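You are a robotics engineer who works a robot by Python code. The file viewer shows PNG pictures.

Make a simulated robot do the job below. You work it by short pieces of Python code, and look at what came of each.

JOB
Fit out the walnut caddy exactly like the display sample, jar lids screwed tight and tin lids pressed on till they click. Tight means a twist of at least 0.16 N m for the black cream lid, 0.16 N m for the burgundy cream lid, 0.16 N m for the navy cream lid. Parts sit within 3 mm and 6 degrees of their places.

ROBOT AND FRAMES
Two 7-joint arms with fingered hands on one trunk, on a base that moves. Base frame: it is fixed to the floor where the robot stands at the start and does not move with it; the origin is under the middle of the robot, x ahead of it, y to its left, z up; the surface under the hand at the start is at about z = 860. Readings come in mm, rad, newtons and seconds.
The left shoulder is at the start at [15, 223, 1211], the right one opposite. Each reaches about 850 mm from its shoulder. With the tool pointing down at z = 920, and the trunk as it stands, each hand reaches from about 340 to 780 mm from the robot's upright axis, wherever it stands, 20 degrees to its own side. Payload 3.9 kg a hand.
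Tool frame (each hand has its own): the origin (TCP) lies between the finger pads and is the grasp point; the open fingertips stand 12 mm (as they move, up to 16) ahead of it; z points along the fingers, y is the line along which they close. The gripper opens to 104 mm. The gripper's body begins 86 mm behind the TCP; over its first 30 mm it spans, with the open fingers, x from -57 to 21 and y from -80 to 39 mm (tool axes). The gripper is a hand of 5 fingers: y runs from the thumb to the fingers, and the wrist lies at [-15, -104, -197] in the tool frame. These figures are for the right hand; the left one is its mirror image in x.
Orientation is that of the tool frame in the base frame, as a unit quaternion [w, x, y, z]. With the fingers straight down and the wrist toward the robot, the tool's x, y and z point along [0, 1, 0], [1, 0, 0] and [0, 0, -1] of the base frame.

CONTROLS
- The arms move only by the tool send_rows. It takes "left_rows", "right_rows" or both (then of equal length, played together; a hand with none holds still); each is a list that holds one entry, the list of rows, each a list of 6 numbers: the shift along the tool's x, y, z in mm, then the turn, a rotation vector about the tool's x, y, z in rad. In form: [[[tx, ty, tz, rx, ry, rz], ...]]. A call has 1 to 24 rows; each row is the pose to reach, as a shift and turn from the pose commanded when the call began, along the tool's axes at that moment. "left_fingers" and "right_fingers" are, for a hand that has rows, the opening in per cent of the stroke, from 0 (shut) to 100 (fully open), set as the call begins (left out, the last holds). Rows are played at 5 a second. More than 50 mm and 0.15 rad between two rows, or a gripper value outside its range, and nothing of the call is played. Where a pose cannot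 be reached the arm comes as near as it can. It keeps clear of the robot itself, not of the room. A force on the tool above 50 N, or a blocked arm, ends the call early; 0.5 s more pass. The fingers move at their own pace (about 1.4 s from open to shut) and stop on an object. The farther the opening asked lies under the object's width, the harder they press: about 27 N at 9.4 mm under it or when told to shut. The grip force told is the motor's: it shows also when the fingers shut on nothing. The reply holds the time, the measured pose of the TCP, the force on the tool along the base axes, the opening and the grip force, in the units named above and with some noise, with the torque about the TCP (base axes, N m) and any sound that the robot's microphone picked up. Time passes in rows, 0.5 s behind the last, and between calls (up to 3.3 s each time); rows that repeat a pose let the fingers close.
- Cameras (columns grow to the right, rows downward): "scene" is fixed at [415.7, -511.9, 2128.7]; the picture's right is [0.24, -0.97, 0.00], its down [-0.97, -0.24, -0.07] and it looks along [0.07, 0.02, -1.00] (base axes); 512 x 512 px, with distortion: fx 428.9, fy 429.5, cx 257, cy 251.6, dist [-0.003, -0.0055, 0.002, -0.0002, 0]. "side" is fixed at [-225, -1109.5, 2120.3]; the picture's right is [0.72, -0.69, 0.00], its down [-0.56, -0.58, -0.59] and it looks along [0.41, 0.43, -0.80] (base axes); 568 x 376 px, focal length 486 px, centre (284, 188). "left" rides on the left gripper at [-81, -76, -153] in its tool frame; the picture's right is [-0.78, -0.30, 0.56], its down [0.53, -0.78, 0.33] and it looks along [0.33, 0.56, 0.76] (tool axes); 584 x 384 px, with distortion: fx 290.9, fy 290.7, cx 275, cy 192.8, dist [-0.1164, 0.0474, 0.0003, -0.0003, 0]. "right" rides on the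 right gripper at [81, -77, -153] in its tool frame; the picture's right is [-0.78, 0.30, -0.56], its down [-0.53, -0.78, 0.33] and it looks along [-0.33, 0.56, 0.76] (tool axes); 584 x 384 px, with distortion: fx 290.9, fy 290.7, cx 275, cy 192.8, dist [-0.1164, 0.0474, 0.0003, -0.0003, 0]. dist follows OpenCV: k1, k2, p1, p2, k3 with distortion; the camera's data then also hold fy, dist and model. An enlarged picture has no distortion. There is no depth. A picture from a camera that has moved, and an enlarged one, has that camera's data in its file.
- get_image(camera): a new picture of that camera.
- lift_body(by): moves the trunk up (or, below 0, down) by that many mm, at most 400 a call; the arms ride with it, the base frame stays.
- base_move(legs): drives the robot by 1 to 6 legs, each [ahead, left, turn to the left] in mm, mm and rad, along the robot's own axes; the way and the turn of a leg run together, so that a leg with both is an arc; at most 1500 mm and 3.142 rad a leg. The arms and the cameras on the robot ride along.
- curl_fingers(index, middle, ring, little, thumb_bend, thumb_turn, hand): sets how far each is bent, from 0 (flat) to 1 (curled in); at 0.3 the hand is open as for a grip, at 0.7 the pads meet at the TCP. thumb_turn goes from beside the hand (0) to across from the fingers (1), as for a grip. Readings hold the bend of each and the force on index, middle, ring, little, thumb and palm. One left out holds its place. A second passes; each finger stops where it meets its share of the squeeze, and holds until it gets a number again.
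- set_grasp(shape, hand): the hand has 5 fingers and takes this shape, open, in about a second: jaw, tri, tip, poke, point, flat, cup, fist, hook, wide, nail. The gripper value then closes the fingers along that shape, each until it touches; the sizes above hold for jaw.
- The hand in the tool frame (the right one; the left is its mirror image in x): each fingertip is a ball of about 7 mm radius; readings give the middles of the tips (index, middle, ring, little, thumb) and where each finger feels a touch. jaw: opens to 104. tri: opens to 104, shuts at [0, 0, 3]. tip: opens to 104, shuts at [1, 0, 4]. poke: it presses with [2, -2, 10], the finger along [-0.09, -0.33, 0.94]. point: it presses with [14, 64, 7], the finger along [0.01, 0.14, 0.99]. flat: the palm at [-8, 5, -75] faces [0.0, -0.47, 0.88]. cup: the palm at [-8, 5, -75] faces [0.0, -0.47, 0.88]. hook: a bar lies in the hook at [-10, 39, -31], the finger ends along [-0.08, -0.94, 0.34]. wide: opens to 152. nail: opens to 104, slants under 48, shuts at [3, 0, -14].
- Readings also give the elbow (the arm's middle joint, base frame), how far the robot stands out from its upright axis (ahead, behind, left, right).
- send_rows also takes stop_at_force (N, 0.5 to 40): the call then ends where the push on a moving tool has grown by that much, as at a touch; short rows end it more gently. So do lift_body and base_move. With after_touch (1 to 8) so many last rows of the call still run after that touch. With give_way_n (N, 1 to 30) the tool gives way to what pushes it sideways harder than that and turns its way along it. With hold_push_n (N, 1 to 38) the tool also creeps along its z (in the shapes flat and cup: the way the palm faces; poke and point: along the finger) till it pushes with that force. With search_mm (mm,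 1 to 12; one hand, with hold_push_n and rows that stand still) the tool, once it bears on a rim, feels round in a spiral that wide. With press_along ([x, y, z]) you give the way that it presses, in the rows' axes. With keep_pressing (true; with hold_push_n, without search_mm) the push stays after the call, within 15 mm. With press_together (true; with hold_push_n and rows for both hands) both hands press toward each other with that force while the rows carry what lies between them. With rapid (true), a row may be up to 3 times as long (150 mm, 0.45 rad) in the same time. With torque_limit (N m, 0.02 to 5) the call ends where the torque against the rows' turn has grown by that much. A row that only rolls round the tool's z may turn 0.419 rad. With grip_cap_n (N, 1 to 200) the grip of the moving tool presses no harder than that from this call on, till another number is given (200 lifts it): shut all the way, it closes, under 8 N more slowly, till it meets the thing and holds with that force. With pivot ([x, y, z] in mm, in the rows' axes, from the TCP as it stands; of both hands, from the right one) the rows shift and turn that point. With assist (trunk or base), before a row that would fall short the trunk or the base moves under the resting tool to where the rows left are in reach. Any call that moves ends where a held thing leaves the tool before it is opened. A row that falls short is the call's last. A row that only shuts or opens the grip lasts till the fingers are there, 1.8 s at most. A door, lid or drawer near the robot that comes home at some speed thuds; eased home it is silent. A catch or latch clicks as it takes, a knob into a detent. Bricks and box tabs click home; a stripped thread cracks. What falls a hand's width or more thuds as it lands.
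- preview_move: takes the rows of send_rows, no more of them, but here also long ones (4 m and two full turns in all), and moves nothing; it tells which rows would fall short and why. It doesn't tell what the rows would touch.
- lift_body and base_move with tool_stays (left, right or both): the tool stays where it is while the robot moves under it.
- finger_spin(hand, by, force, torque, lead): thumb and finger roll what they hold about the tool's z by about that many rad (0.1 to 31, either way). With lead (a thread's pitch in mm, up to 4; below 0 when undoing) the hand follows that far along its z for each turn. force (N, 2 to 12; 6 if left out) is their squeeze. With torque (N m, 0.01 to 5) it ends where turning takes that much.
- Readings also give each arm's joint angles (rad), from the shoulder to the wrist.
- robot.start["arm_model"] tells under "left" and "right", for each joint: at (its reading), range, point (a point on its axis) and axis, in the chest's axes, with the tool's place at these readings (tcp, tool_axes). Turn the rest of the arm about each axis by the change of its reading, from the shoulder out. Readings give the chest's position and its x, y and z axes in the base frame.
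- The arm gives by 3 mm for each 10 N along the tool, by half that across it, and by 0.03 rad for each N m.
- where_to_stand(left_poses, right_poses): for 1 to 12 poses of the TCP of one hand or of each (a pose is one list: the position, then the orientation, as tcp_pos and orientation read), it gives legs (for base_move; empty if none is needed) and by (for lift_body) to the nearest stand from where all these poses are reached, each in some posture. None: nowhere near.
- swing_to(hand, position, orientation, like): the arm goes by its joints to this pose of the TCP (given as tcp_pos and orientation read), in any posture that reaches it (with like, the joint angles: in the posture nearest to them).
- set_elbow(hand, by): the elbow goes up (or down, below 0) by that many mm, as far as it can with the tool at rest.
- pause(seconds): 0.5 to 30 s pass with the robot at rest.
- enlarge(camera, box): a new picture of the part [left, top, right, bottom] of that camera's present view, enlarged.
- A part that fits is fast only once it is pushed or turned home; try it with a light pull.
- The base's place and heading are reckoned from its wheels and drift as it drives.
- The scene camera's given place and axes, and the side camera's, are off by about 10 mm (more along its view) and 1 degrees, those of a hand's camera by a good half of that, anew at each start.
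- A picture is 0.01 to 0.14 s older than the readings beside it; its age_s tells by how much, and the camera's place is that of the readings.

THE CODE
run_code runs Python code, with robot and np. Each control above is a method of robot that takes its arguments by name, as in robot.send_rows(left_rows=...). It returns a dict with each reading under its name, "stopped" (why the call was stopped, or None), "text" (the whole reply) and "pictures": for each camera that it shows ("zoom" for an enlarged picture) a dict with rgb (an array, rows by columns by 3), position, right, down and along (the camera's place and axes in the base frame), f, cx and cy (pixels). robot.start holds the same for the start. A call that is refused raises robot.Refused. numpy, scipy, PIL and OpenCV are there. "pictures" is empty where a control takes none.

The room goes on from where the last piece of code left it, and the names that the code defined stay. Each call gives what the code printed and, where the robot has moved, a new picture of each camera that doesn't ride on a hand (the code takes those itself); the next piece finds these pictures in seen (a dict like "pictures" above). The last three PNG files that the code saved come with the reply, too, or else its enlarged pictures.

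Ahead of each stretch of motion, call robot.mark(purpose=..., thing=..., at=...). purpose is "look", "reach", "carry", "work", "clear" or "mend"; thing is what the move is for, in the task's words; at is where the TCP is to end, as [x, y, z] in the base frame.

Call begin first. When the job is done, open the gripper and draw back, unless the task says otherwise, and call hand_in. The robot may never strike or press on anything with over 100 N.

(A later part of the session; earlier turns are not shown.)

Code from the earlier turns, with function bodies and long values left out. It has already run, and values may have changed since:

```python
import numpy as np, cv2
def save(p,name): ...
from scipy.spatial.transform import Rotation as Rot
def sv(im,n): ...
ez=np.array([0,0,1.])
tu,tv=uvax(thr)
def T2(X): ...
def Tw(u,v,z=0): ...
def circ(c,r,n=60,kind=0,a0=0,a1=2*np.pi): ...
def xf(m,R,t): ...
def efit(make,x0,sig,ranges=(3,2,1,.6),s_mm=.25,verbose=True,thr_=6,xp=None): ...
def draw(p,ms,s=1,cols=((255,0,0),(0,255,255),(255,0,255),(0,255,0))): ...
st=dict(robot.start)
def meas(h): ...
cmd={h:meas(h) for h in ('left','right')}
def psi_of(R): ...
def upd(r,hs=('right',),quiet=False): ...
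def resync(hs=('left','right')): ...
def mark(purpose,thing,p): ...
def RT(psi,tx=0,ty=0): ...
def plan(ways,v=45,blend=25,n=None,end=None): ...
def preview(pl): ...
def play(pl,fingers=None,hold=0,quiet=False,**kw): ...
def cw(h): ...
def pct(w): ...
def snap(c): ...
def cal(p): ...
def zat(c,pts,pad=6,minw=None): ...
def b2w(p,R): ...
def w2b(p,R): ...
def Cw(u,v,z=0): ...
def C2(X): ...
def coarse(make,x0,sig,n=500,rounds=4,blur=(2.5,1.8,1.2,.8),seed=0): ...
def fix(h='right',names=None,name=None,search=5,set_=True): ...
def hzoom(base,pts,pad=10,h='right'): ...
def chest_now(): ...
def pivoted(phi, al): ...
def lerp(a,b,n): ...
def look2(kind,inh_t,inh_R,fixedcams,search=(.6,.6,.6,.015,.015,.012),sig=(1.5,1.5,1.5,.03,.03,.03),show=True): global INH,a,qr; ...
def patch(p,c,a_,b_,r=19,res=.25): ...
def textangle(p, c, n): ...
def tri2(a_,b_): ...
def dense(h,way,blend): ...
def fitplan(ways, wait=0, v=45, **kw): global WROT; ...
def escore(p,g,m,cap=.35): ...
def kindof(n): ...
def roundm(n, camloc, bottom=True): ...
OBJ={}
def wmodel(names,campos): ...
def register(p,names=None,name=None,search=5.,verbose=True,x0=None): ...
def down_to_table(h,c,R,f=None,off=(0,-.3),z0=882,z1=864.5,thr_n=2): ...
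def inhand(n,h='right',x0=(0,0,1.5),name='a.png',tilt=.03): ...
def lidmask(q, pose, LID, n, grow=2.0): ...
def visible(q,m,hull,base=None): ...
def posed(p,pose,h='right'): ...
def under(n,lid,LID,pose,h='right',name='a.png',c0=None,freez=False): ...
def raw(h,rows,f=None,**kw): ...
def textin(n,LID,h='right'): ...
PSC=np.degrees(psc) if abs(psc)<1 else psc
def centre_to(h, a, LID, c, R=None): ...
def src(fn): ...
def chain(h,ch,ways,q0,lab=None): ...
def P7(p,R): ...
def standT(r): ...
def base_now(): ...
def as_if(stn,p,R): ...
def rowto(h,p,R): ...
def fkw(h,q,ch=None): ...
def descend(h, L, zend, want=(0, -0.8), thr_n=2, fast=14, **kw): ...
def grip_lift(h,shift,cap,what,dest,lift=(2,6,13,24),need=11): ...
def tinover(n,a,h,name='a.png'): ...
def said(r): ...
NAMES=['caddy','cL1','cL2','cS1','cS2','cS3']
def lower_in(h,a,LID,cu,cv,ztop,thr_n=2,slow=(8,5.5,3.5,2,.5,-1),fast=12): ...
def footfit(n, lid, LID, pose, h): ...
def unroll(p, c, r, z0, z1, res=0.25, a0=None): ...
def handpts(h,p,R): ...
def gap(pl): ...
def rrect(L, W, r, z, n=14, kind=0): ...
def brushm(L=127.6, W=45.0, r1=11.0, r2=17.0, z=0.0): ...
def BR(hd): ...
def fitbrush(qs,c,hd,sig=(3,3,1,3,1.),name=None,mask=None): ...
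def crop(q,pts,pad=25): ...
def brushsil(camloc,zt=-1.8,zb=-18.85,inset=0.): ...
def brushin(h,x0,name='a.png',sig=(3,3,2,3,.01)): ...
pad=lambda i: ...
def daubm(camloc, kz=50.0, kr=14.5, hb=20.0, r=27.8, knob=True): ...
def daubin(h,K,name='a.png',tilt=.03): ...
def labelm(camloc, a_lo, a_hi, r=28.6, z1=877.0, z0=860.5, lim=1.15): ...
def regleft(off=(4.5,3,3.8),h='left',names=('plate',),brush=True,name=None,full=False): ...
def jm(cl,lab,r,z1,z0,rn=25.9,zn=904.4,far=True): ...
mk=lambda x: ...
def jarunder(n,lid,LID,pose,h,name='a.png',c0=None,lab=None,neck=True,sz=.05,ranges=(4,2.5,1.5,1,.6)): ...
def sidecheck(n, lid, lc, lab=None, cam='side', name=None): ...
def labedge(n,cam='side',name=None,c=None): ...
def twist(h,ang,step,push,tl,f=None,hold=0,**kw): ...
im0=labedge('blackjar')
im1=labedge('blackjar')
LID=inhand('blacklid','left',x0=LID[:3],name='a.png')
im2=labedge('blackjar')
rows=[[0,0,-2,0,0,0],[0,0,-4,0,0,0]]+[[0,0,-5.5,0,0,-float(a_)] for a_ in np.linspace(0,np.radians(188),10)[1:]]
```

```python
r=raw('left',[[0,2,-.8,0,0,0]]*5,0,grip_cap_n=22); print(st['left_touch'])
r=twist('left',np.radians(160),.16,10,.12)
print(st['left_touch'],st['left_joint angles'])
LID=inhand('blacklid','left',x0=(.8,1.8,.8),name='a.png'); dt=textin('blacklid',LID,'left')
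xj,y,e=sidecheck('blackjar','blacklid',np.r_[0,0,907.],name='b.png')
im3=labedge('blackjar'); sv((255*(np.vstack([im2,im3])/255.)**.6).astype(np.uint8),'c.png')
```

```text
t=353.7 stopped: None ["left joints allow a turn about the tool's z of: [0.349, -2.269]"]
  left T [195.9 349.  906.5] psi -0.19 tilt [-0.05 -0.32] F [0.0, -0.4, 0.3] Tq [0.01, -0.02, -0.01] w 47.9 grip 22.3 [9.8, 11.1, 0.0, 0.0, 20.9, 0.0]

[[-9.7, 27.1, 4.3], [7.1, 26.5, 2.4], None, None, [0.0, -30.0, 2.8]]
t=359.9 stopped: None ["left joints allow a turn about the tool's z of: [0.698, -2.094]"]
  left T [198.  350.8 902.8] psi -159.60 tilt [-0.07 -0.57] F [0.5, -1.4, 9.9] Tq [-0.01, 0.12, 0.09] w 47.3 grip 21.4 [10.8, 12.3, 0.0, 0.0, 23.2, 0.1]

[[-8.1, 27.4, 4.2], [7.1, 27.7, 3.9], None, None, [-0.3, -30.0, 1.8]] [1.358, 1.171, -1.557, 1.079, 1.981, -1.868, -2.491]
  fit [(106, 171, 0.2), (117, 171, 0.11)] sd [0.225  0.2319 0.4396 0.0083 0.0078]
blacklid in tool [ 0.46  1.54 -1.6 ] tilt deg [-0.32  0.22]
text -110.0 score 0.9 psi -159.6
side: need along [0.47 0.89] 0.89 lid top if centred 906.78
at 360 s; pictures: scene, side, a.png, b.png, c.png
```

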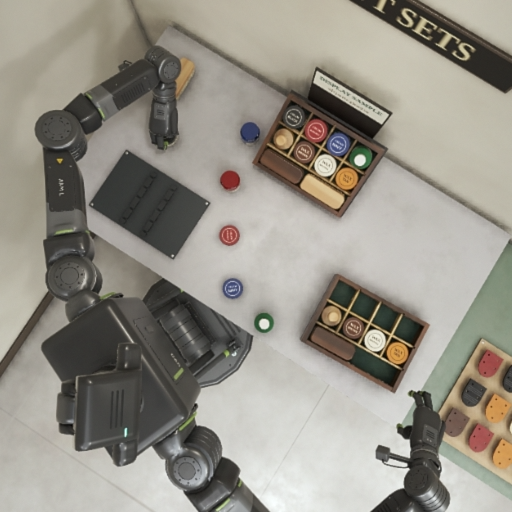

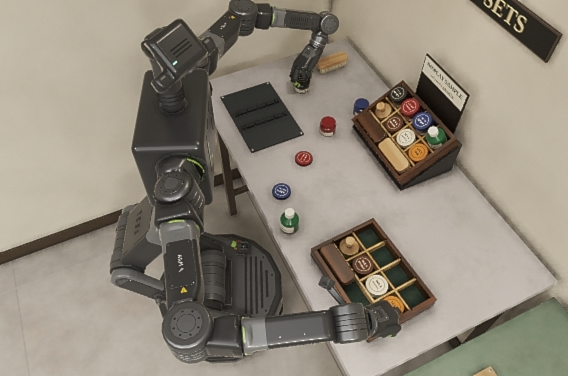

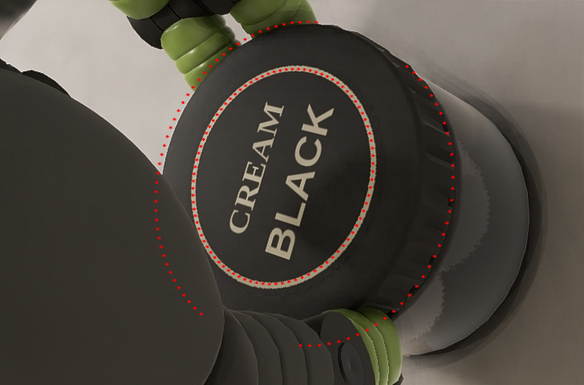

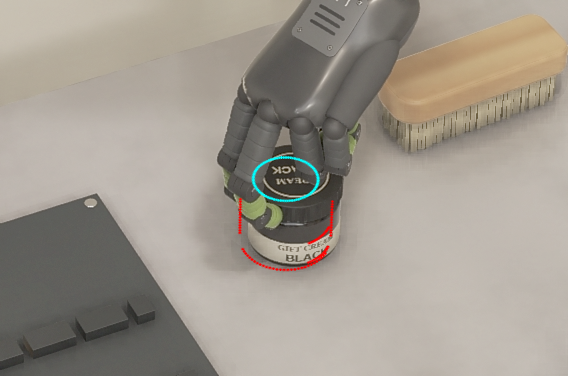

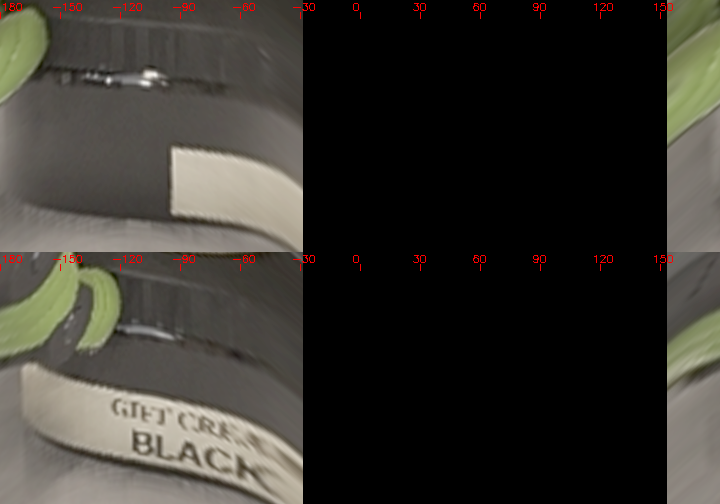

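```python
def RH(eta,phi=0,h='right'):
    # hand held sideways, index side up; fingers point to heading eta, phi degrees downward
    f=-np.sin(np.radians(eta))*tu+np.cos(np.radians(eta))*tv; z=f*np.cos(np.radians(phi))-ez*np.sin(np.radians(phi)); up=f*np.sin(np.radians(phi))+ez*np.cos(np.radians(phi))
    x=up if h=='right' else -up; return np.array([x,np.cross(z,x),z]).T
ch=chest_now(); qR0=np.array(st['right_joint angles']); qL0=np.array(st['left_joint angles']); print(qR0,qL0)
for M,eta in [(Tw(790,240,1030),90),(Tw(790,240,1030),70),(Tw(760,260,1020),80),(Tw(720,260,1010),80),(Tw(720,260,1010),60)]:
    print('M',T2(M).round(0),eta); R=RH(eta,8)
    chain('right',ch,[cw('right'),(M-R[:,2]*220,R),(M-R[:,2]*70,R),(M,R)],qR0,['park','back','stand','grip'])
    chain('left',ch,[cw('left'),(Tw(450,300,1000),RT(-80)),(M+ez*33,RT(-15)),(M+ez*33,RT(-75)),(Cw(-104.2,64.5,18),RT(-50))],qL0,['now','mid','M','tight','cell'])
```

```text
[ 1.775  1.489 -1.747  1.559  1.883 -0.998 -0.492] [ 1.358  1.171 -1.557  1.079  1.981 -1.868 -2.491]
M [ 790.  240. 1030.] 90
park [ 1.77  1.49 -1.74  1.55  1.88 -0.99 -0.49] err 0.0 margin 0.82 elbow [1061. -319. 1205.]
back [ 1.05  0.68 -0.54  0.65  2.26 -1.57 -0.06] err 0.0 margin 0.44 elbow [1012.  -98. 1080.]
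stand [ 0.68  0.7  -0.47  1.38  2.19 -1.11  0.19] err 0.0 margin 0.61 elbow [ 995. -158. 1008.]
grip [ 0.61  0.66 -0.52  1.56  2.09 -0.95  0.28] err 0.0 margin 0.72 elbow [ 982. -163.  989.]
now [ 1.4   1.17 -1.62  1.08  2.   -1.85 -2.49] err 0.0 margin 0.15 elbow [ 109.  166. 1169.]
mid [ 1.56  1.28 -1.54  2.01  1.78 -0.96 -0.36] err 0.0 margin 0.20 elbow [  84.  143. 1196.]
M [ 1.78  0.03 -1.59  1.55  1.11 -1.6   1.62] err 0.0 margin 0.39 elbow [ 455.  220. 1260.]
tight [ 1.68  0.27 -1.5   1.58  1.4  -1.07  0.44] err 0.0 margin 0.50 elbow [ 384.  245. 1230.]
cell [ 1.48 -0.11 -1.69  1.21  0.95 -1.04  1.03] err 0.0 margin 0.29 elbow [ 499.  201. 1160.]
M [ 790.  240. 1030.] 70
park [ 1.77  1.49 -1.74  1.55  1.88 -0.99 -0.49] err 0.0 margin 0.82 elbow [1061. -319. 1205.]
back [ 0.31  0.92 -0.03  1.51  2.21 -1.03  0.26] err 0.0 margin 0.35 elbow [1013. -267. 1016.]
stand [ 0.34  0.81 -0.29  1.82  1.91 -0.67  0.51] err 0.0 margin 0.70 elbow [ 993. -245.  987.]
grip [ 0.41  0.75 -0.48  1.88  1.67 -0.52  0.71] err 0.0 margin 0.63 elbow [ 984. -219.  978.]
now [ 1.4   1.17 -1.62  1.08  2.   -1.85 -2.49] err 0.0 margin 0.15 elbow [ 109.  166. 1169.]
mid [ 1.56  1.28 -1.54  2.01  1.78 -0.96 -0.36] err 0.0 margin 0.20 elbow [  84.  143. 1196.]
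M [ 1.78  0.03 -1.59  1.55  1.11 -1.6   1.62] err 0.0 margin 0.39 elbow [ 455.  220. 1260.]
tight [ 1.68  0.27 -1.5   1.58  1.4  -1.07  0.44] err 0.0 margin 0.50 elbow [ 384.  245. 1230.]
cell [ 1.48 -0.11 -1.69  1.21  0.95 -1.04  1.03] err 0.0 margin 0.29 elbow [ 499.  201. 1160.]
M [ 760.  260. 1020.] 80
park [ 1.77  1.49 -1.74  1.55  1.88 -0.99 -0.49] err 0.0 margin 0.82 elbow [1061. -319. 1205.]
back [ 0.67  0.8  -0.33  1.21  2.23 -1.19  0.14] err 0.0 margin 0.52 elbow [1015. -183. 1026.]
stand [ 0.54  0.71 -0.45  1.61  2.03 -0.82  0.34] err 0.0 margin 0.68 elbow [ 987. -187.  987.]
grip [ 0.54  0.64 -0.57  1.7   1.87 -0.67  0.46] err 0.0 margin 0.81 elbow [ 972. -173.  975.]
now [ 1.4   1.17 -1.62  1.08  2.   -1.85 -2.49] err 0.0 margin 0.15 elbow [ 109.  166. 1169.]
mid [ 1.56  1.28 -1.54  2.01  1.78 -0.96 -0.36] err 0.0 margin 0.20 elbow [  84.  143. 1196.]
M [ 1.75  0.14 -1.59  1.63  1.08 -1.59  1.61] err 0.0 margin 0.40 elbow [ 424.  233. 1249.]
tight [ 1.66  0.36 -1.51  1.62  1.41 -1.05  0.39] err 0.0 margin 0.55 elbow [ 353.  250. 1223.]
cell [ 1.47 -0.11 -1.68  1.21  0.94 -1.04  1.02] err 0.0 margin 0.29 elbow [ 498.  201. 1157.]
M [ 720.  260. 1010.] 80
park [ 1.77  1.49 -1.74  1.55  1.88 -0.99 -0.49] err 0.0 margin 0.82 elbow [1061. -319. 1205.]
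back [ 0.59  0.81 -0.35  1.37  2.23 -1.07  0.17] err 0.0 margin 0.50 elbow [1011. -198. 1015.]
stand [ 0.52  0.7  -0.53  1.69  1.98 -0.71  0.39] err 0.0 margin 0.70 elbow [ 983. -188.  982.]
grip [ 0.55  0.63 -0.68  1.76  1.79 -0.56  0.53] err 0.0 margin 0.76 elbow [ 968. -167.  973.]
now [ 1.4   1.17 -1.62  1.08  2.   -1.85 -2.49] err 0.0 margin 0.15 elbow [ 109.  166. 1169.]
mid [ 1.56  1.28 -1.54  2.01  1.78 -0.96 -0.36] err 0.0 margin 0.20 elbow [  84.  143. 1196.]
M [ 1.74  0.26 -1.61  1.79  1.07 -1.59  1.65] err 0.0 margin 0.38 elbow [ 386.  243. 1246.]
tight [ 1.67  0.49 -1.54  1.75  1.42 -1.02  0.4 ] err 0.0 margin 0.55 elbow [ 313.  251. 1223.]
cell [ 1.47 -0.11 -1.69  1.21  0.95 -1.04  1.03] err 0.0 margin 0.29 elbow [ 499.  201. 1159.]
M [ 720.  260. 1010.] 60
park [ 1.77  1.49 -1.74  1.55  1.88 -0.99 -0.49] err 0.0 margin 0.82 elbow [1061. -319. 1205.]
back [-0.06  1.04 -0.04  1.98  2.14 -0.45  0.39] err 0.0 margin 0.01 elbow [1008. -340. 1033.]
stand [ 1.06  1.09 -1.51  2.06  2.23  0.27  0.45] err 0.0 margin 0.45 elbow [1058. -209. 1114.]
grip [ 1.18  0.87 -1.68  2.01  2.43  0.45  0.28] err 0.0 margin 0.44 elbow [1040. -139. 1108.]
now [ 1.4   1.17 -1.62  1.08  2.   -1.85 -2.49] err 0.0 margin 0.15 elbow [ 109.  166. 1169.]
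mid [ 1.56  1.28 -1.54  2.01  1.78 -0.96 -0.36] err 0.0 margin 0.20 elbow [  84.  143. 1196.]
M [ 1.74  0.26 -1.61  1.79  1.07 -1.59  1.65] err 0.0 margin 0.38 elbow [ 386.  243. 1246.]
tight [ 1.67  0.49 -1.54  1.75  1.42 -1.02  0.4 ] err 0.0 margin 0.55 elbow [ 313.  251. 1223.]
cell [ 1.47 -0.11 -1.69  1.21  0.95 -1.04  1.03] err 0.0 margin 0.29 elbow [ 499.  201. 1159.]
at 360 s; pictures: none, as the robot has not moved
```

```python
OBJ.pop('blackjar',None); M=Tw(770,250,1030); RM=RH(80,5)
mark('carry','black cream jar',M+ez*33)
p0,R0=cw('left')
r=play({'left':[w2b(p0+ez*z,RT(psi_of(R0))) for z in (5,10,17,28,45)]},{'left':0},grip_cap_n=18); print(st['left_touch']); resync(('left',))
LID=inhand('blacklid','left',x0=LID[:3],name='a.png')
p0,R0=cw('left'); pR,RR=cw('right')
ways={'left':[(Tw(290,320,985),RT(-140)),(Tw(560,270,1050),RT(-80)),(M+ez*33,RT(-45))],
      'right':[(Tw(1090,130,1035),lerp((pR,RR),(M,RM),3)[0][1]),(M-RM[:,2]*200,RM),(M-RM[:,2]*85,RM)]}
pl,kw=fitplan(ways,blend=60); print(len(pl['left']),kw); pv=preview(pl); print(gap(pl))
```

```text
t=361.2 stopped: None ["left joints allow a turn about the tool's z of: [0.698, -5.061]"]
  left T [196.4 351.5 942.8] psi -159.77 tilt [0.32 0.49] F [0.3, 0.7, -1.8] Tq [0.01, 0.02, -0.01] w 47.1 grip 17.9 [9.2, 10.0, 0.0, 0.0, 18.6, 0.1]
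[[-7.9, 27.8, 4.3], [7.2, 26.5, 3.5], None, None, [-0.7, -29.9, 2.3]]
  fit [(113, 171, 0.22), (108, 171, 0.05)] sd [0.2012 0.2106 0.3998 0.0077 0.0072]
blacklid in tool [-0.19  1.19 -1.87] tilt deg [0.69 0.11]
18 {}
preview 18 rows: every row is in reach
left fingertips at the last pose, as now bent (base frame): [[519.0, -683.0, 1066.0], [534.0, -675.0, 1066.0], [533.0, -636.0, 1136.0], [543.0, -630.0, 1140.0], [497.0, -621.0, 1067.0]]
right fingertips at the last pose, as now bent (base frame): [[512.0, -737.0, 1051.0], [511.0, -740.0, 1034.0], [440.0, -770.0, 1022.0], [436.0, -775.0, 1010.0], [437.0, -699.0, 1042.0]]
[858. 832. 790. 741. 688. 637. 587. 535. 485. 436. 386. 333. 275. 201.
 132.  81.  48.  36.]
at 361 s; pictures: scene, side, a.png
```

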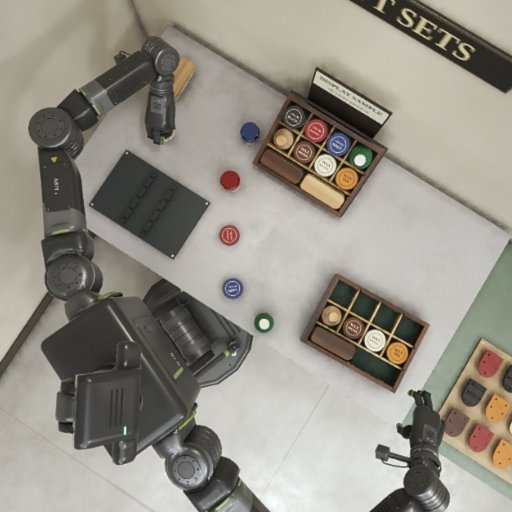

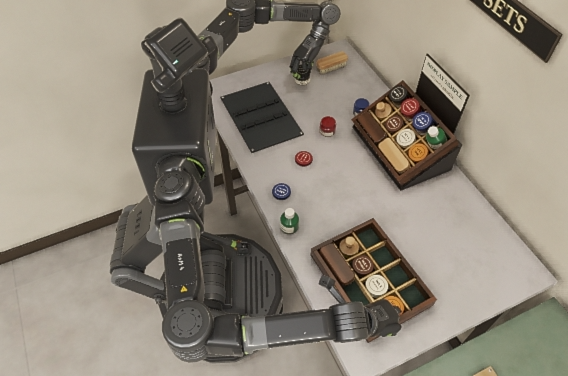

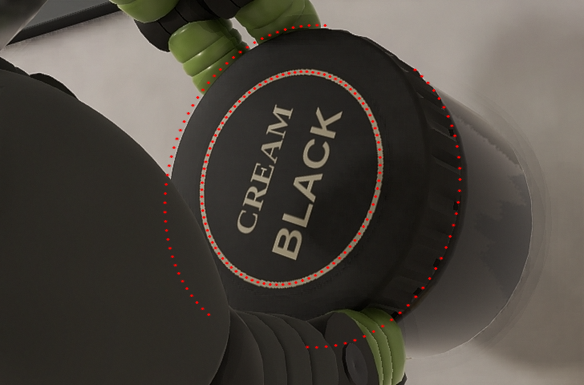

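```python
r=play(pl,{'right':pct(86)},**kw); print(st['left_touch'],st['left_joint angles'],st['right_joint angles'])
LID=inhand('blacklid','left',x0=LID[:3],name=None)
save(snap('right'),'a.png'); save(snap('left'),'b.png')
zd=cal(zat('side',[M+ez*60+tu*100,M-ez*40-tu*60,M-tv*60],8)); save(zd,'c.png')
```

```text
t=365.3 stopped: None ["left joints allow a turn about the tool's z of: [2.269, -1.92]", "right joints allow a turn about the tool's z of: [2.443, -1.745]"]
  left T [ 770.9  246.5 1064.7] psi -45.30 tilt [-0.22 -0.05] F [0.2, 0.2, -1.6] Tq [-0.02, -0.02, 0.01] w 47.9 grip 17.9 [9.4, 9.9, 0.0, 0.0, 18.7, 0.0]
  right T [ 849.   235.3 1037.2] psi -9.46 tilt [27.14 50.26] F [-0.4, -0.2, 0.8] Tq [-0.01, 0.01, -0.01] w 84.5 grip 0.0 [0.1, 0.0, 0.0, 0.0, 0.0, 0.0]
[[-7.8, 27.4, 4.4], [6.5, 26.7, 2.9], None, None, [0.0, -29.0, 1.8]] [1.801, 0.262, -1.618, 1.717, 1.194, -1.237, 1.145] [0.709, 0.939, -0.813, 1.597, 2.569, -0.672, 0.031]
  fit [(117, 171, 0.24), (123, 171, 0.05)] sd [0.1848 0.1937 0.3791 0.0078 0.0075]
blacklid in tool [-0.35  0.89 -1.97] tilt deg [0.91 0.76]
at 365 s; pictures: scene, side, a.png, b.png, c.png
```

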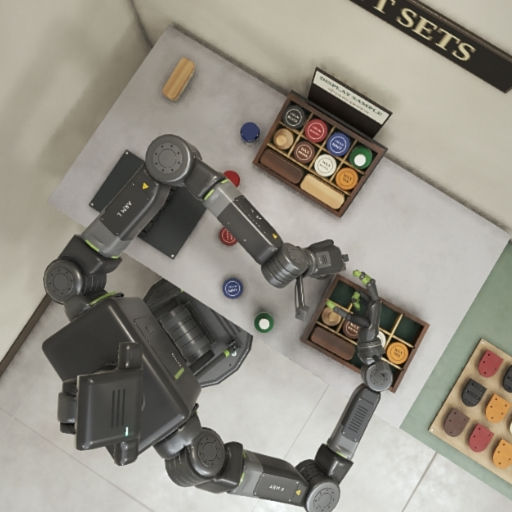

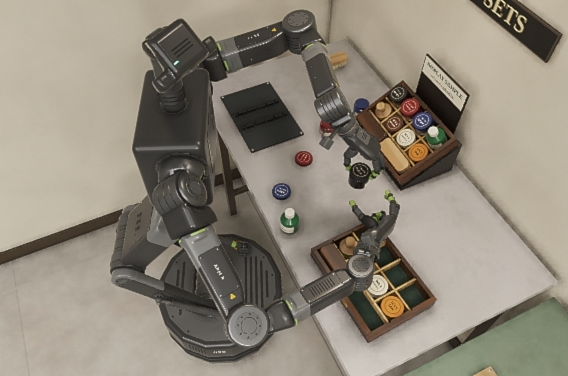

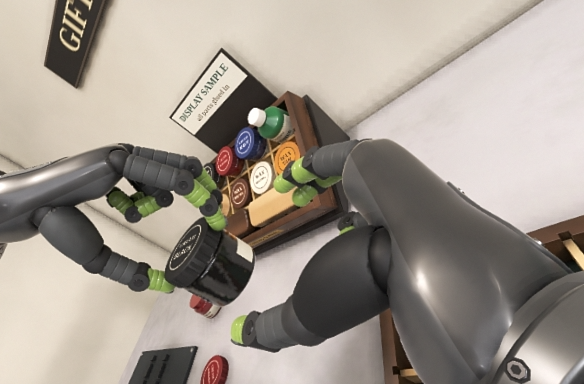

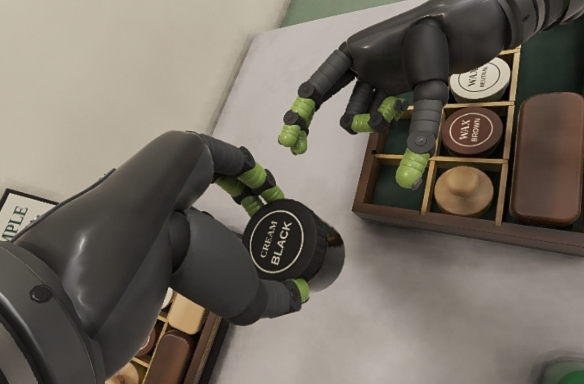

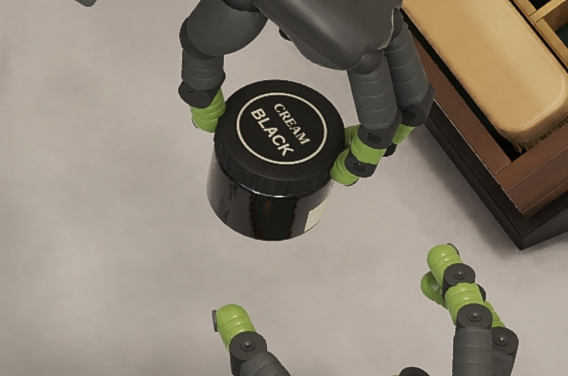

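```python
HJ=50.3
def closedm(cl,ring=True):
    # closed jar, origin at the middle of the lid's top
    a0=np.arctan2(cl[1],cl[0]); rr=np.hypot(*cl[:2]); out=[circ([0,0,0],20.3,70,1)] if ring else []
    out.append(circ([0,0,-HJ+.6],28.7,40,0,a0-1.3,a0+1.3)); out.append(circ([0,0,-.3],29.8,30,0,a0+1.9,a0+2*np.pi-1.9))
    out+=[np.array([[29*np.cos(t),29*np.sin(t),zz,0,0,1,0] for zz in np.linspace(-HJ+3,-18,16)]) for t in (a0+s*np.arccos(29/rr) for s in (1,-1))]
    return np.vstack(out)
def jarseen(h,c,name='a.png'):
    pose=b2w(*meas(h)); q=posed(snap(h),pose,h); z=hzoom(q,[c+e+ez*zz for e in ([30,30,0],[-30,-30,0],[30,-30,0],[-30,30,0]) for zz in (0,-HJ)],8,h)
    m=closedm(q['position']-c); mk=lambda x:[(z,xf(m,np.eye(3),x))]
    x=coarse(mk,c,[5,5,4.]); x=efit(mk,x,(3,3,3),ranges=(3,2,1.2,.8,.6))
    if name:
        w=dict(z); w['rgb']=(255*(z['rgb']/255.)**.7).astype(np.uint8); sv(cv2.resize(draw(w,[mk(x)[0][1]],1),None,fx=1.5,fy=1.5),name)
    print('lid top T',T2(x).round(2),'prior',T2(c).round(2),'in tool',(pose[1].T@(x-pose[0])).round(2)); return x,pose
pl_=b2w(*meas('left')); c=pl_[0]+ez*4
xj,pr=jarseen('right',c)
```

```text
fit [(122, 172, 0.17)] sd [0.3808 0.3819 0.1725]
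lid top T [ 771.23  244.53 1068.41] prior [ 770.9   246.46 1068.7 ] in tool [37.19 -3.87 75.52]
at 365 s; pictures: a.png
```

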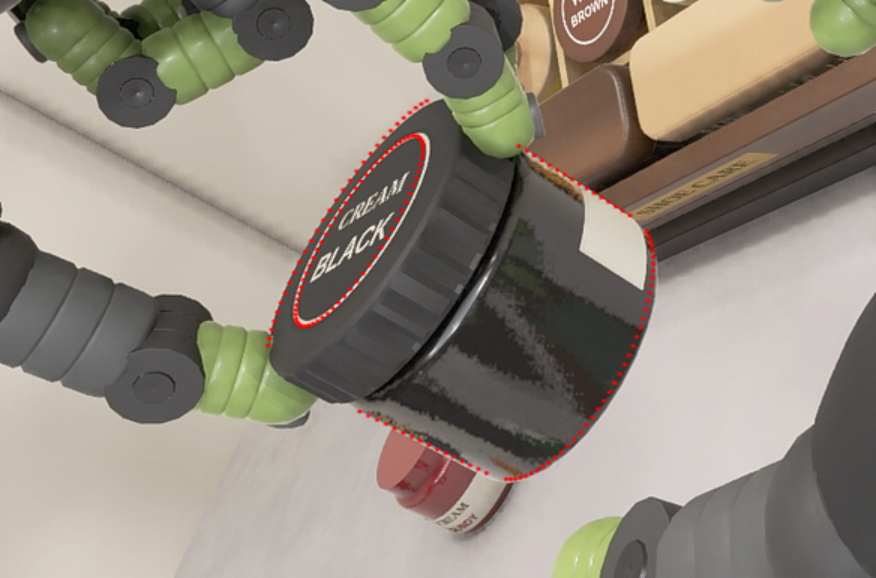

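```python
resync(('right',)); cmd['right']=w2b(pr[0],RM); p0,R0=cw('right')
gp=xj-ez*34.5; g=gp-RM@[0,-1.2,2.0]
mark('reach','black cream jar',g)
lat=(g-p0)-RM[:,2]*((g-p0)@RM[:,2]); al=(g-p0)@RM[:,2]
pl=[w2b(p0+lat*s+RM[:,2]*al*t,RM) for s,t in ((.7,.2),(1,.45),(1,.7),(1,.88),(1,.97),(1,1))]
r=play({'right':pl},{'right':pct(74)},stop_at_force=3)
xj2,pr=jarseen('right',xj); print('grip point in tool',(pr[1].T@(xj2-ez*34.5-pr[0])).round(2))
```

```text
t=369.0 stopped: None ["right joints allow a turn about the tool's z of: [2.793, -2.094]"]
  right T [ 773.8  243.3 1034.4] psi -9.46 tilt [27.14 50.26] F [0.5, -0.9, -0.3] Tq [-0.03, 0.0, 0.03] w 76.2 grip 0.1 [0.1, 0.0, 0.0, 0.1, 0.1, 0.1]
  fit [(128, 172, 0.13)] sd [0.3338 0.25   0.1628]
lid top T [ 771.68  244.13 1066.39] prior [ 771.23  244.53 1068.41] in tool [32.07  0.23 -0.3 ]
grip point in tool [-2.33  0.47  2.39]
at 369 s; pictures: scene, side, a.png
```

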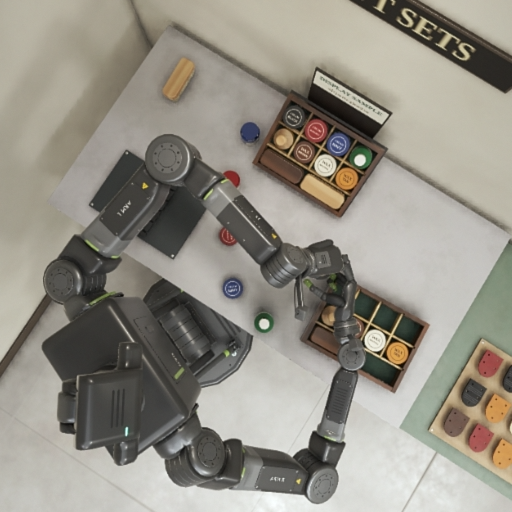

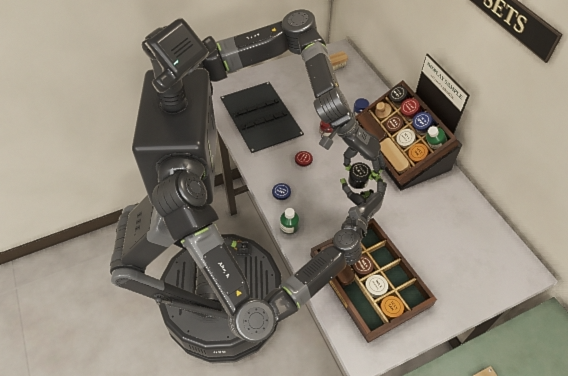

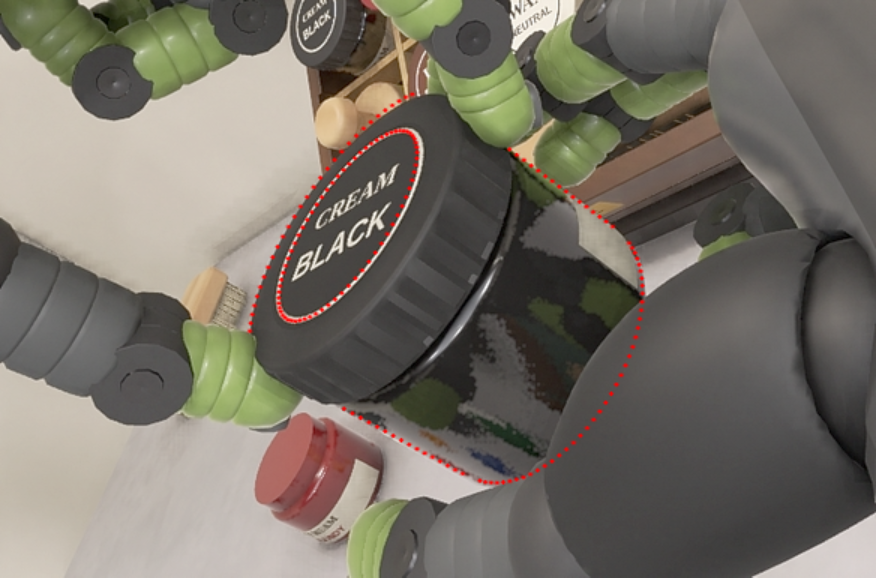

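```python
st['right_touch']=None
r=raw('right',[[-2.3,1.6,.4,0,0,0]]*6,0,grip_cap_n=22); upd(r,('left',)); print(st['right_touch'],st['left_touch'],st.get('left_mean force'),st.get('right_mean force'))
LID=inhand('blacklid','left',x0=LID[:3],name=None); dt=textin('blacklid',LID,'left')
save(snap('right'),'a.png')
zd=cal(zat('side',[M+ez*60+tu*70,M-ez*40-tu*60,M-tv*60],8)); save(zd,'c.png')
```

```text
t=370.7 stopped: None ["right joints allow a turn about the tool's z of: [2.793, -2.094]"]
  right T [ 772.4  246.  1033. ] psi -9.59 tilt [27.27 50.21] F [1.2, 0.2, -0.1] Tq [-0.02, 0.01, -0.03] w 48.6 grip 21.8 [10.7, 10.8, 0.0, 0.0, 20.4, 0.0]

t=370.7 stopped: None ["right joints allow a turn about the tool's z of: [2.793, -2.094]"]
  left T [ 770.5  246.5 1064.6] psi -45.18 tilt [-0.2  -0.16] F [0.0, 0.4, -1.2] Tq [0.02, 0.05, 0.0] w 47.4 grip 17.5 [8.3, 9.4, 0.1, 0.0, 17.8, 0.0]
[[9.2, 27.7, 3.5], [-9.7, 27.0, 3.6], None, None, [0.0, -29.9, 3.2]] [[-8.2, 27.0, 4.3], [6.2, 26.6, 3.5], None, None, [-0.1, -30.6, 1.7]] [-0.43, 0.23, -1.55] [0.72, -0.52, -0.05]
  fit [(124, 171, 0.23), (123, 171, 0.04)] sd [0.1852 0.1947 0.3802 0.0073 0.0074]
blacklid in tool [-0.05  0.8  -1.87] tilt deg [ 1.04 -0.01]
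text 2.0 score 1.0 psi -45.0
at 371 s; pictures: scene, side, a.png, c.png
```

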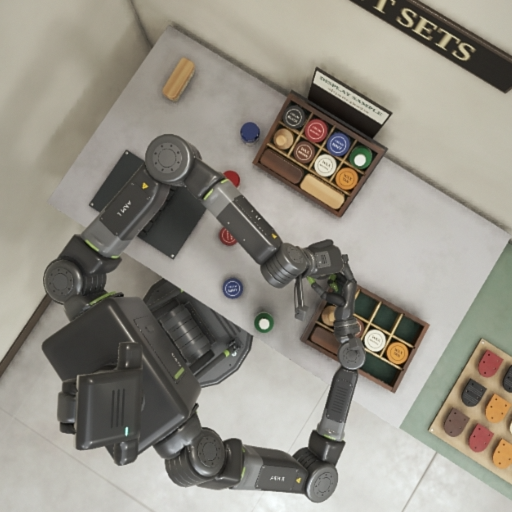

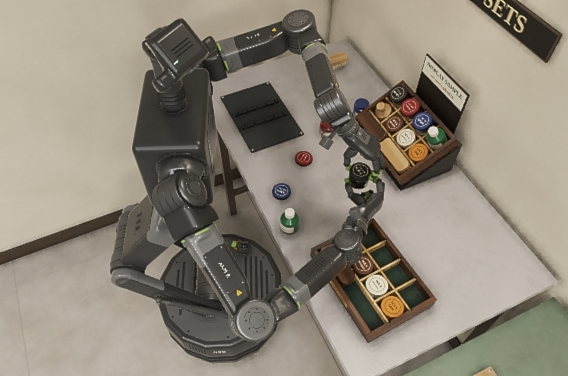

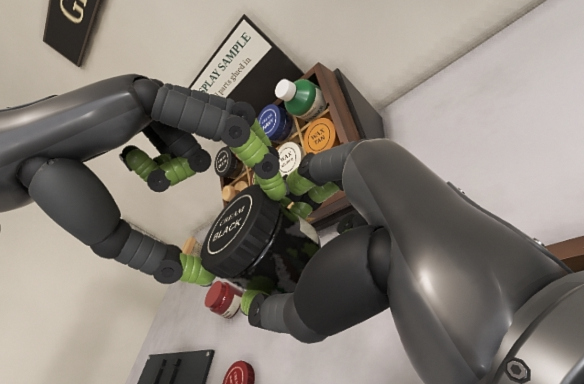

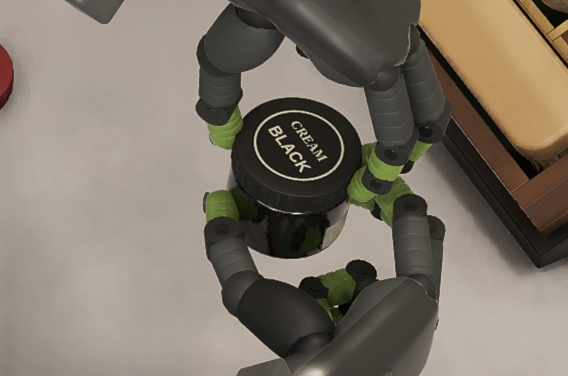

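```python
mark('work','black cream lid',cw('left')[0])
r=twist('left',.95,.065,None,.25,f=0,grip_cap_n=22); upd(r,('right',)); print(st['right_touch'],st['left_touch'])
LID=inhand('blacklid','left',x0=LID[:3],name=None); dt=textin('blacklid',LID,'left')
save(snap('right'),'a.png')
zd=cal(zat('side',[M+ez*60+tu*70,M-ez*40-tu*60,M-tv*60],8)); save(zd,'c.png')
```

```text
t=373.1 stopped: stopped in row 6 (left hand): the torque grew by the amount asked; the commanded pose is now the measured one ["left joints allow a turn about the tool's z of: [2.094, -2.269]", 'stopped in row 6 (left hand): the torque grew by the amount asked; the commanded pose is now the measured one']
  left T [ 771.8  247.1 1064.2] psi -61.19 tilt [-0.36  0.2 ] F [-0.8, 1.3, -1.6] Tq [0.03, 0.05, 0.3] w 46.0 grip 21.9 [10.3, 12.5, 0.0, 0.0, 22.2, 0.0]
stopped in row 6 (left hand): the torque grew by the amount asked; the commanded pose is now the measured one
t=373.1 stopped: stopped in row 6 (left hand): the torque grew by the amount asked; the commanded pose is now the measured one ["left joints allow a turn about the tool's z of: [2.094, -2.269]", 'stopped in row 6 (left hand): the torque grew by the amount asked; the commanded pose is now the measured one']
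  right T [ 774.7  244.7 1032.4] psi -10.47 tilt [28.03 49.79] F [0.8, -0.2, 0.3] Tq [-0.01, 0.0, -0.28] w 47.0 grip 21.9 [11.1, 11.7, 0.0, 0.1, 21.2, 0.0]
[[8.9, 26.2, 4.4], [-7.8, 27.2, 3.1], None, None, [1.4, -31.4, 2.5]] [[-7.6, 27.3, 4.0], [7.1, 27.5, 3.1], None, None, [-0.2, -30.1, 1.4]]
  fit [(119, 171, 0.21), (121, 171, 0.06)] sd [0.1924 0.2019 0.393  0.0074 0.0074]
blacklid in tool [-0.79  0.73 -1.75] tilt deg [ 1.22 -0.59]
text -12.0 score 1.0 psi -61.2
at 373 s; pictures: scene, side, a.png, c.png
```

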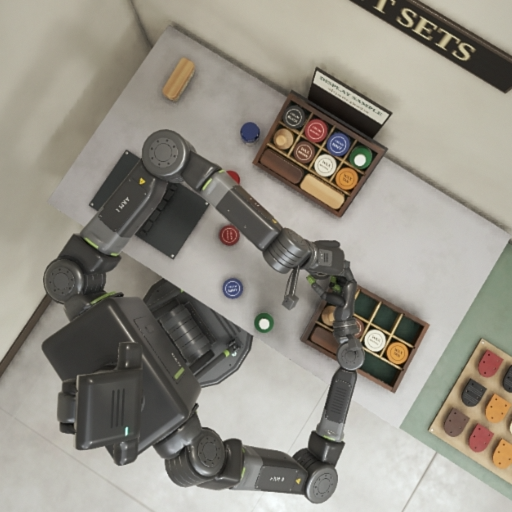

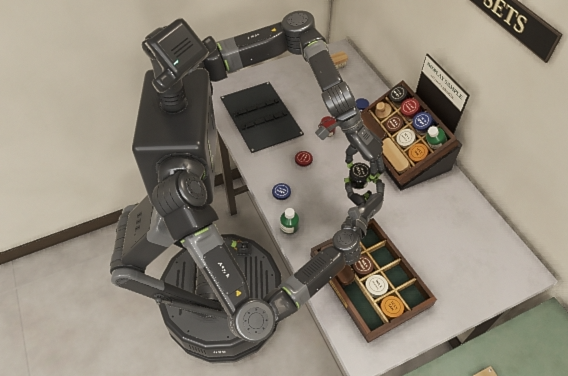

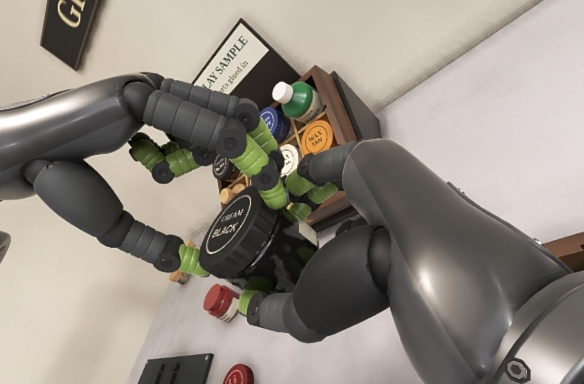

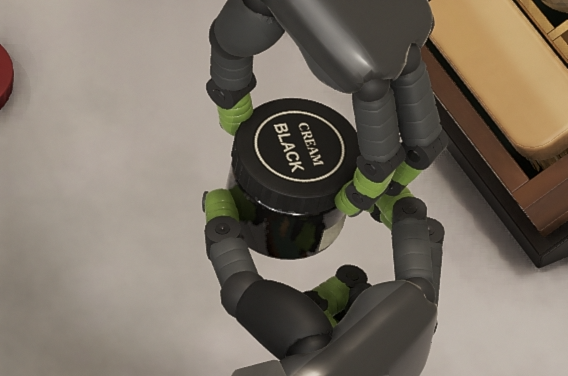

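```python
mark('clear','black cream jar',M-RM[:,2]*240)
r=raw('right',[[0]*6]*2,pct(80)); resync()
LID=inhand('blacklid','left',x0=LID[:3],name=None); dt=textin('blacklid',LID,'left')
pR,RR=cw('right'); p0,R0=cw('left'); R1=RT(PSC-dt)
tgt=Cw(-104.2,64.5,HJ+10)-R1@LID[:3]-ez*3.5-tu*2
plR=plan({'right':[(M-RM[:,2]*250+ez*5,RM)]},v=45)['right']
plL=plan({'left':[(p0+(tgt-p0)*np.array([.9,.9,.55]),R1),(tgt,R1)]},v=30)['left']
plL=[cmd['left']]*4+plL; plR=plR+[plR[-1]]*(len(plL)-len(plR)); pl={'left':plL,'right':plR}
print(len(plL),gap(pl)); pv=preview({'left':plL+[w2b(tgt-ez*42,R1)],'right':plR+[plR[-1]]})
mark('carry','black cream jar',Cw(-104.2,64.5,15))
sv(np.zeros((8,8,3),np.uint8),'a.png')
```

```text
t=375.1 stopped: None ["right joints allow a turn about the tool's z of: [2.793, -2.094]"]
  right T [ 774.3  244.8 1032.4] psi -9.99 tilt [27.62 50.02] F [-0.1, 0.5, -0.1] Tq [0.02, 0.01, 0.0] w 82.0 grip 0.1 [0.1, 0.0, 0.0, 0.1, 0.1, 0.0]

  fit [(118, 171, 0.22), (121, 171, 0.05)] sd [0.1871 0.1961 0.3838 0.0078 0.0073]
blacklid in tool [-0.72  0.69 -1.82] tilt deg [0.98 0.36]
text -14.0 score 1.0 psi -61.5
12 [ 10.   3.  27.  63.  89. 103. 108. 104.  94.  88.  90.  91.]
preview 13 rows: every row is in reach
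left fingertips at the last pose, as now bent (base frame): [[468.0, -787.0, 915.0], [483.0, -778.0, 915.0], [483.0, -740.0, 985.0], [493.0, -734.0, 990.0], [447.0, -725.0, 916.0]]
right fingertips at the last pose, as now bent (base frame): [[438.0, -889.0, 1071.0], [438.0, -890.0, 1054.0], [361.0, -917.0, 1043.0], [356.0, -923.0, 1032.0], [354.0, -844.0, 1062.0]]
at 375 s; pictures: scene, side, a.png
```

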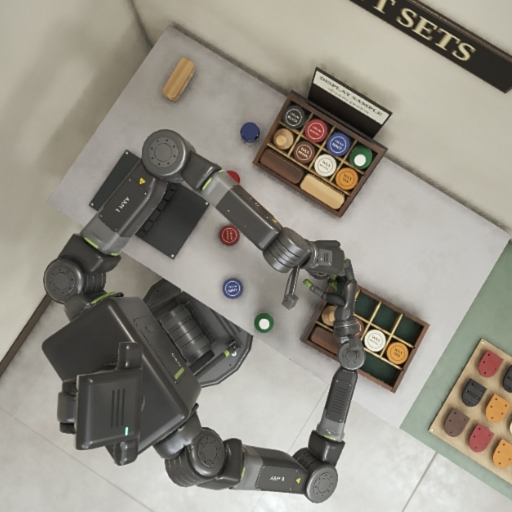

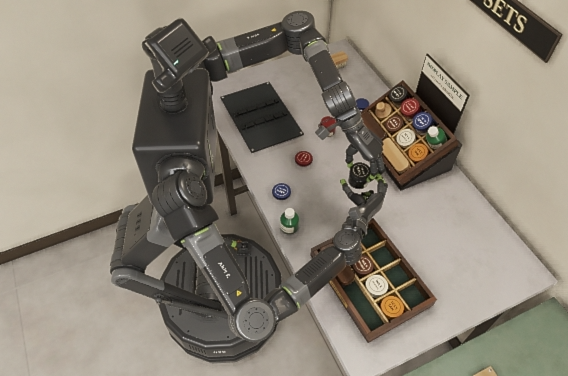

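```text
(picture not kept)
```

```python
fh=np.r_[RM[:2,2],0]; fh/=np.linalg.norm(fh)
plR=plan({'right':[(pR-fh*70-ez*6,RM),(M-RM[:,2]*250,RM)]},v=45)['right']; plR=plR+[plR[-1]]*(len(plL)-len(plR)); pl={'left':plL,'right':plR}; print(gap(pl))
r=play(pl,{'left':0},grip_cap_n=18); print(st['left_touch'])
LID=inhand('blacklid','left',x0=LID[:3],name=None)
a=fix('left',NAMES,'a.png',search=6,set_=False); print('lid top C',C2(a[0]+a[1]@LID[:3]).round(2)); dt=textin('blacklid',LID,'left')
```

```text
[ 11.   9.  32.  65.  93. 105. 108. 104.  94.  86.  88.  89.]
t=378.5 stopped: None ["left joints allow a turn about the tool's z of: [1.571, -0.873]", "right joints allow a turn about the tool's z of: [1.745, -0.873]"]
  left T [883.1 232.4 955.1] psi -44.35 tilt [-0.11 -0.03] F [-0.3, -0.2, -1.2] Tq [0.0, 0.0, -0.01] w 46.8 grip 17.9 [8.7, 10.6, 0.0, 0.0, 18.7, 0.1]
  right T [1014.9  207.  1052. ] psi -9.88 tilt [27.48 49.98] F [-0.8, -0.5, -0.2] Tq [-0.06, -0.01, 0.0] w 82.1 grip 0.0 [0.0, 0.0, 0.0, 0.1, 0.1, 0.0]
[[-7.7, 26.2, 4.1], [6.9, 27.1, 2.5], None, None, [-0.4, -29.1, 2.7]]
  fit [(116, 171, 0.21), (124, 171, 0.06)] sd [0.1771 0.1871 0.3677 0.0078 0.0074]
blacklid in tool [-0.95  1.03 -1.97] tilt deg [0.92 1.45]
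  fit [(1263, 1592, 0.11)] sd [0.2342 0.183  0.1201 0.0006 0.0009 0.0004]
  cam shift T [ 5.03 -2.1   4.07] rot deg T [-0.23  0.12 -0.62]
actual T [888.49 229.37 959.04] psi -44.90 tilt(u,v) [-0.04 -0.27]
cmd    T [884.4  234.03 955.69] psi -44.24 tilt(u,v) [0. 0.]
lid top C [-101.98   59.79   60.29]
text 4.0 score 1.0 psi -44.2
at 379 s; pictures: scene, side, a.png
```

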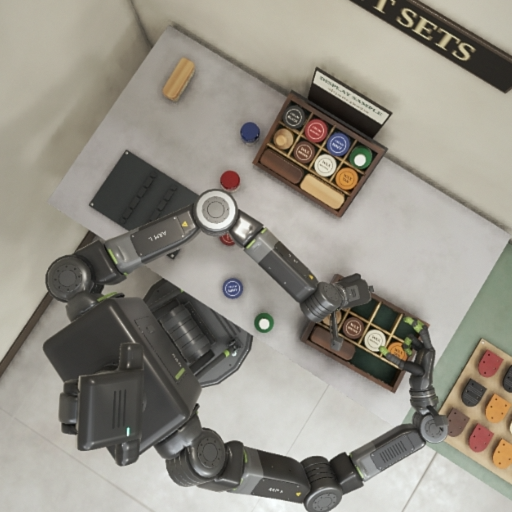

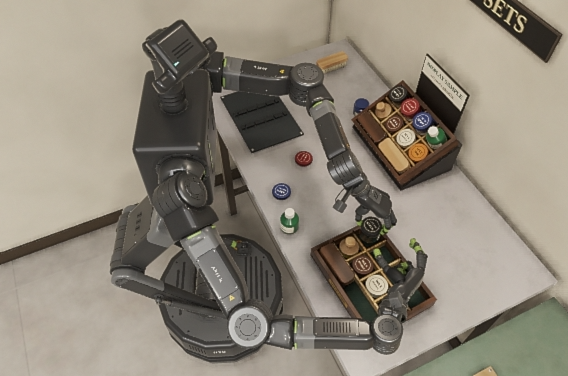

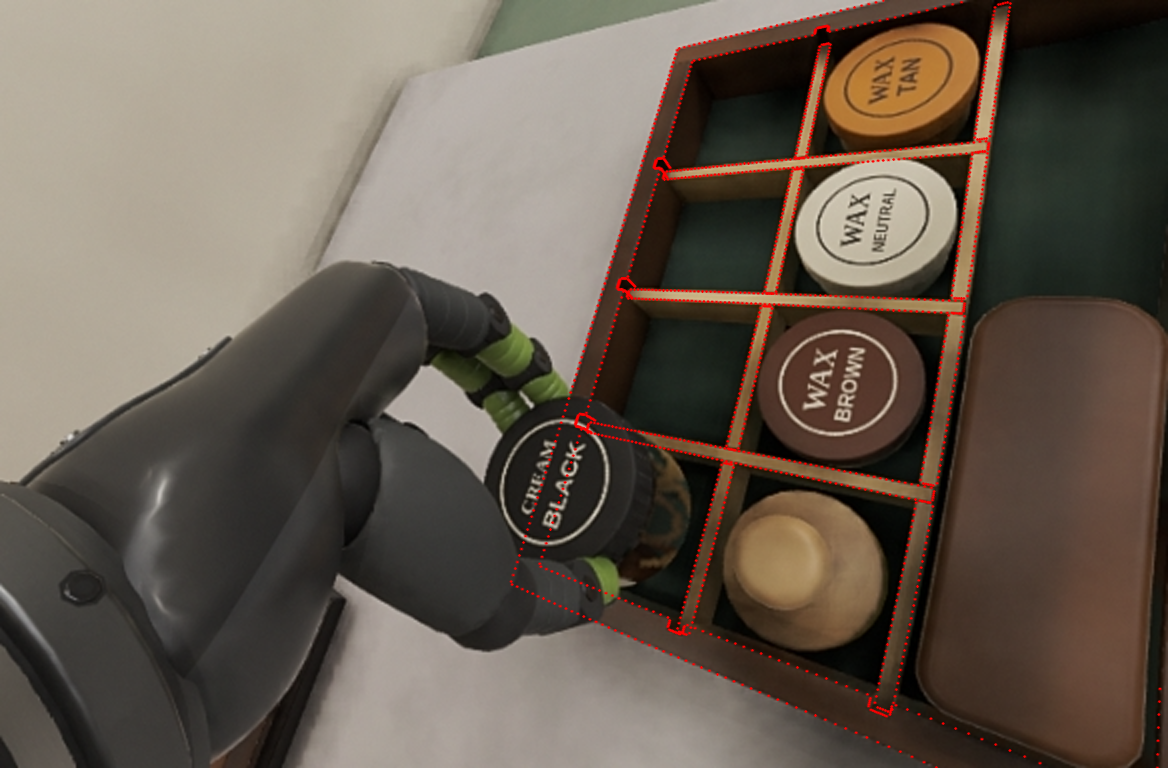

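```python
def footoff(LID,pose,H,bias=(0,0)):
    return pose[1]@(Rot.from_rotvec([LID[3]-np.radians(bias[0]),LID[4]-np.radians(bias[1]),0]).as_matrix()@[0,0,H])*np.array([1,1,0])
cmd['left']=w2b(a[0],RT(psi_of(a[1]))); p0,R0=cw('left'); fo=footoff(LID,a,HJ,(.5,.3)); print('foot offset',fo.round(2))
d=Cw(-104.2,64.5,0)-(a[0]+a[1]@LID[:3]+fo*.6); d[2]=0
r=play({'left':[w2b(p0+d*s-ez*z,R0) for s,z in ((.7,1),(1,4),(1,9),(1,15),(1,24),(1,34))]},stop_at_force=3)
LID=inhand('blacklid','left',x0=LID[:3],name=None)
a=fix('left',NAMES,'a.png',search=6,set_=False); lc=a[0]+a[1]@LID[:3]; fo=footoff(LID,a,HJ,(.5,.3)); print('lid top C',C2(lc).round(2),'foot',C2(lc+fo).round(2))
```

```text
foot offset [ 0.54  0.89 -0.  ]
t=380.7 stopped: None ["left joints allow a turn about the tool's z of: [1.396, -0.873]"]
  left T [880.4 238.2 923. ] psi -44.35 tilt [-0.11 -0.03] F [1.0, 0.3, -1.8] Tq [-0.02, -0.02, 0.02] w 46.7 grip 18.0 [8.7, 10.5, 0.0, 0.0, 18.6, 0.1]
  fit [(117, 171, 0.22), (120, 171, 0.07)] sd [0.1845 0.1933 0.3801 0.0078 0.0077]
blacklid in tool [-1.02  0.97 -2.11] tilt deg [0.91 1.35]
  fit [(1133, 1403, 0.11)] sd [0.2136 0.1928 0.1182 0.0008 0.001  0.0005]
  cam shift T [ 3.22 -2.04  5.01] rot deg T [-0.24  0.1  -0.56]
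actual T [885.44 235.17 925.83] psi -44.89 tilt(u,v) [-0.09 -0.35]
cmd    T [886.61 233.82 925.04] psi -44.90 tilt(u,v) [0. 0.]
lid top C [-104.69   65.66   27.22] foot [-105.67   65.81   27.22]
at 381 s; pictures: scene, side, a.png
```

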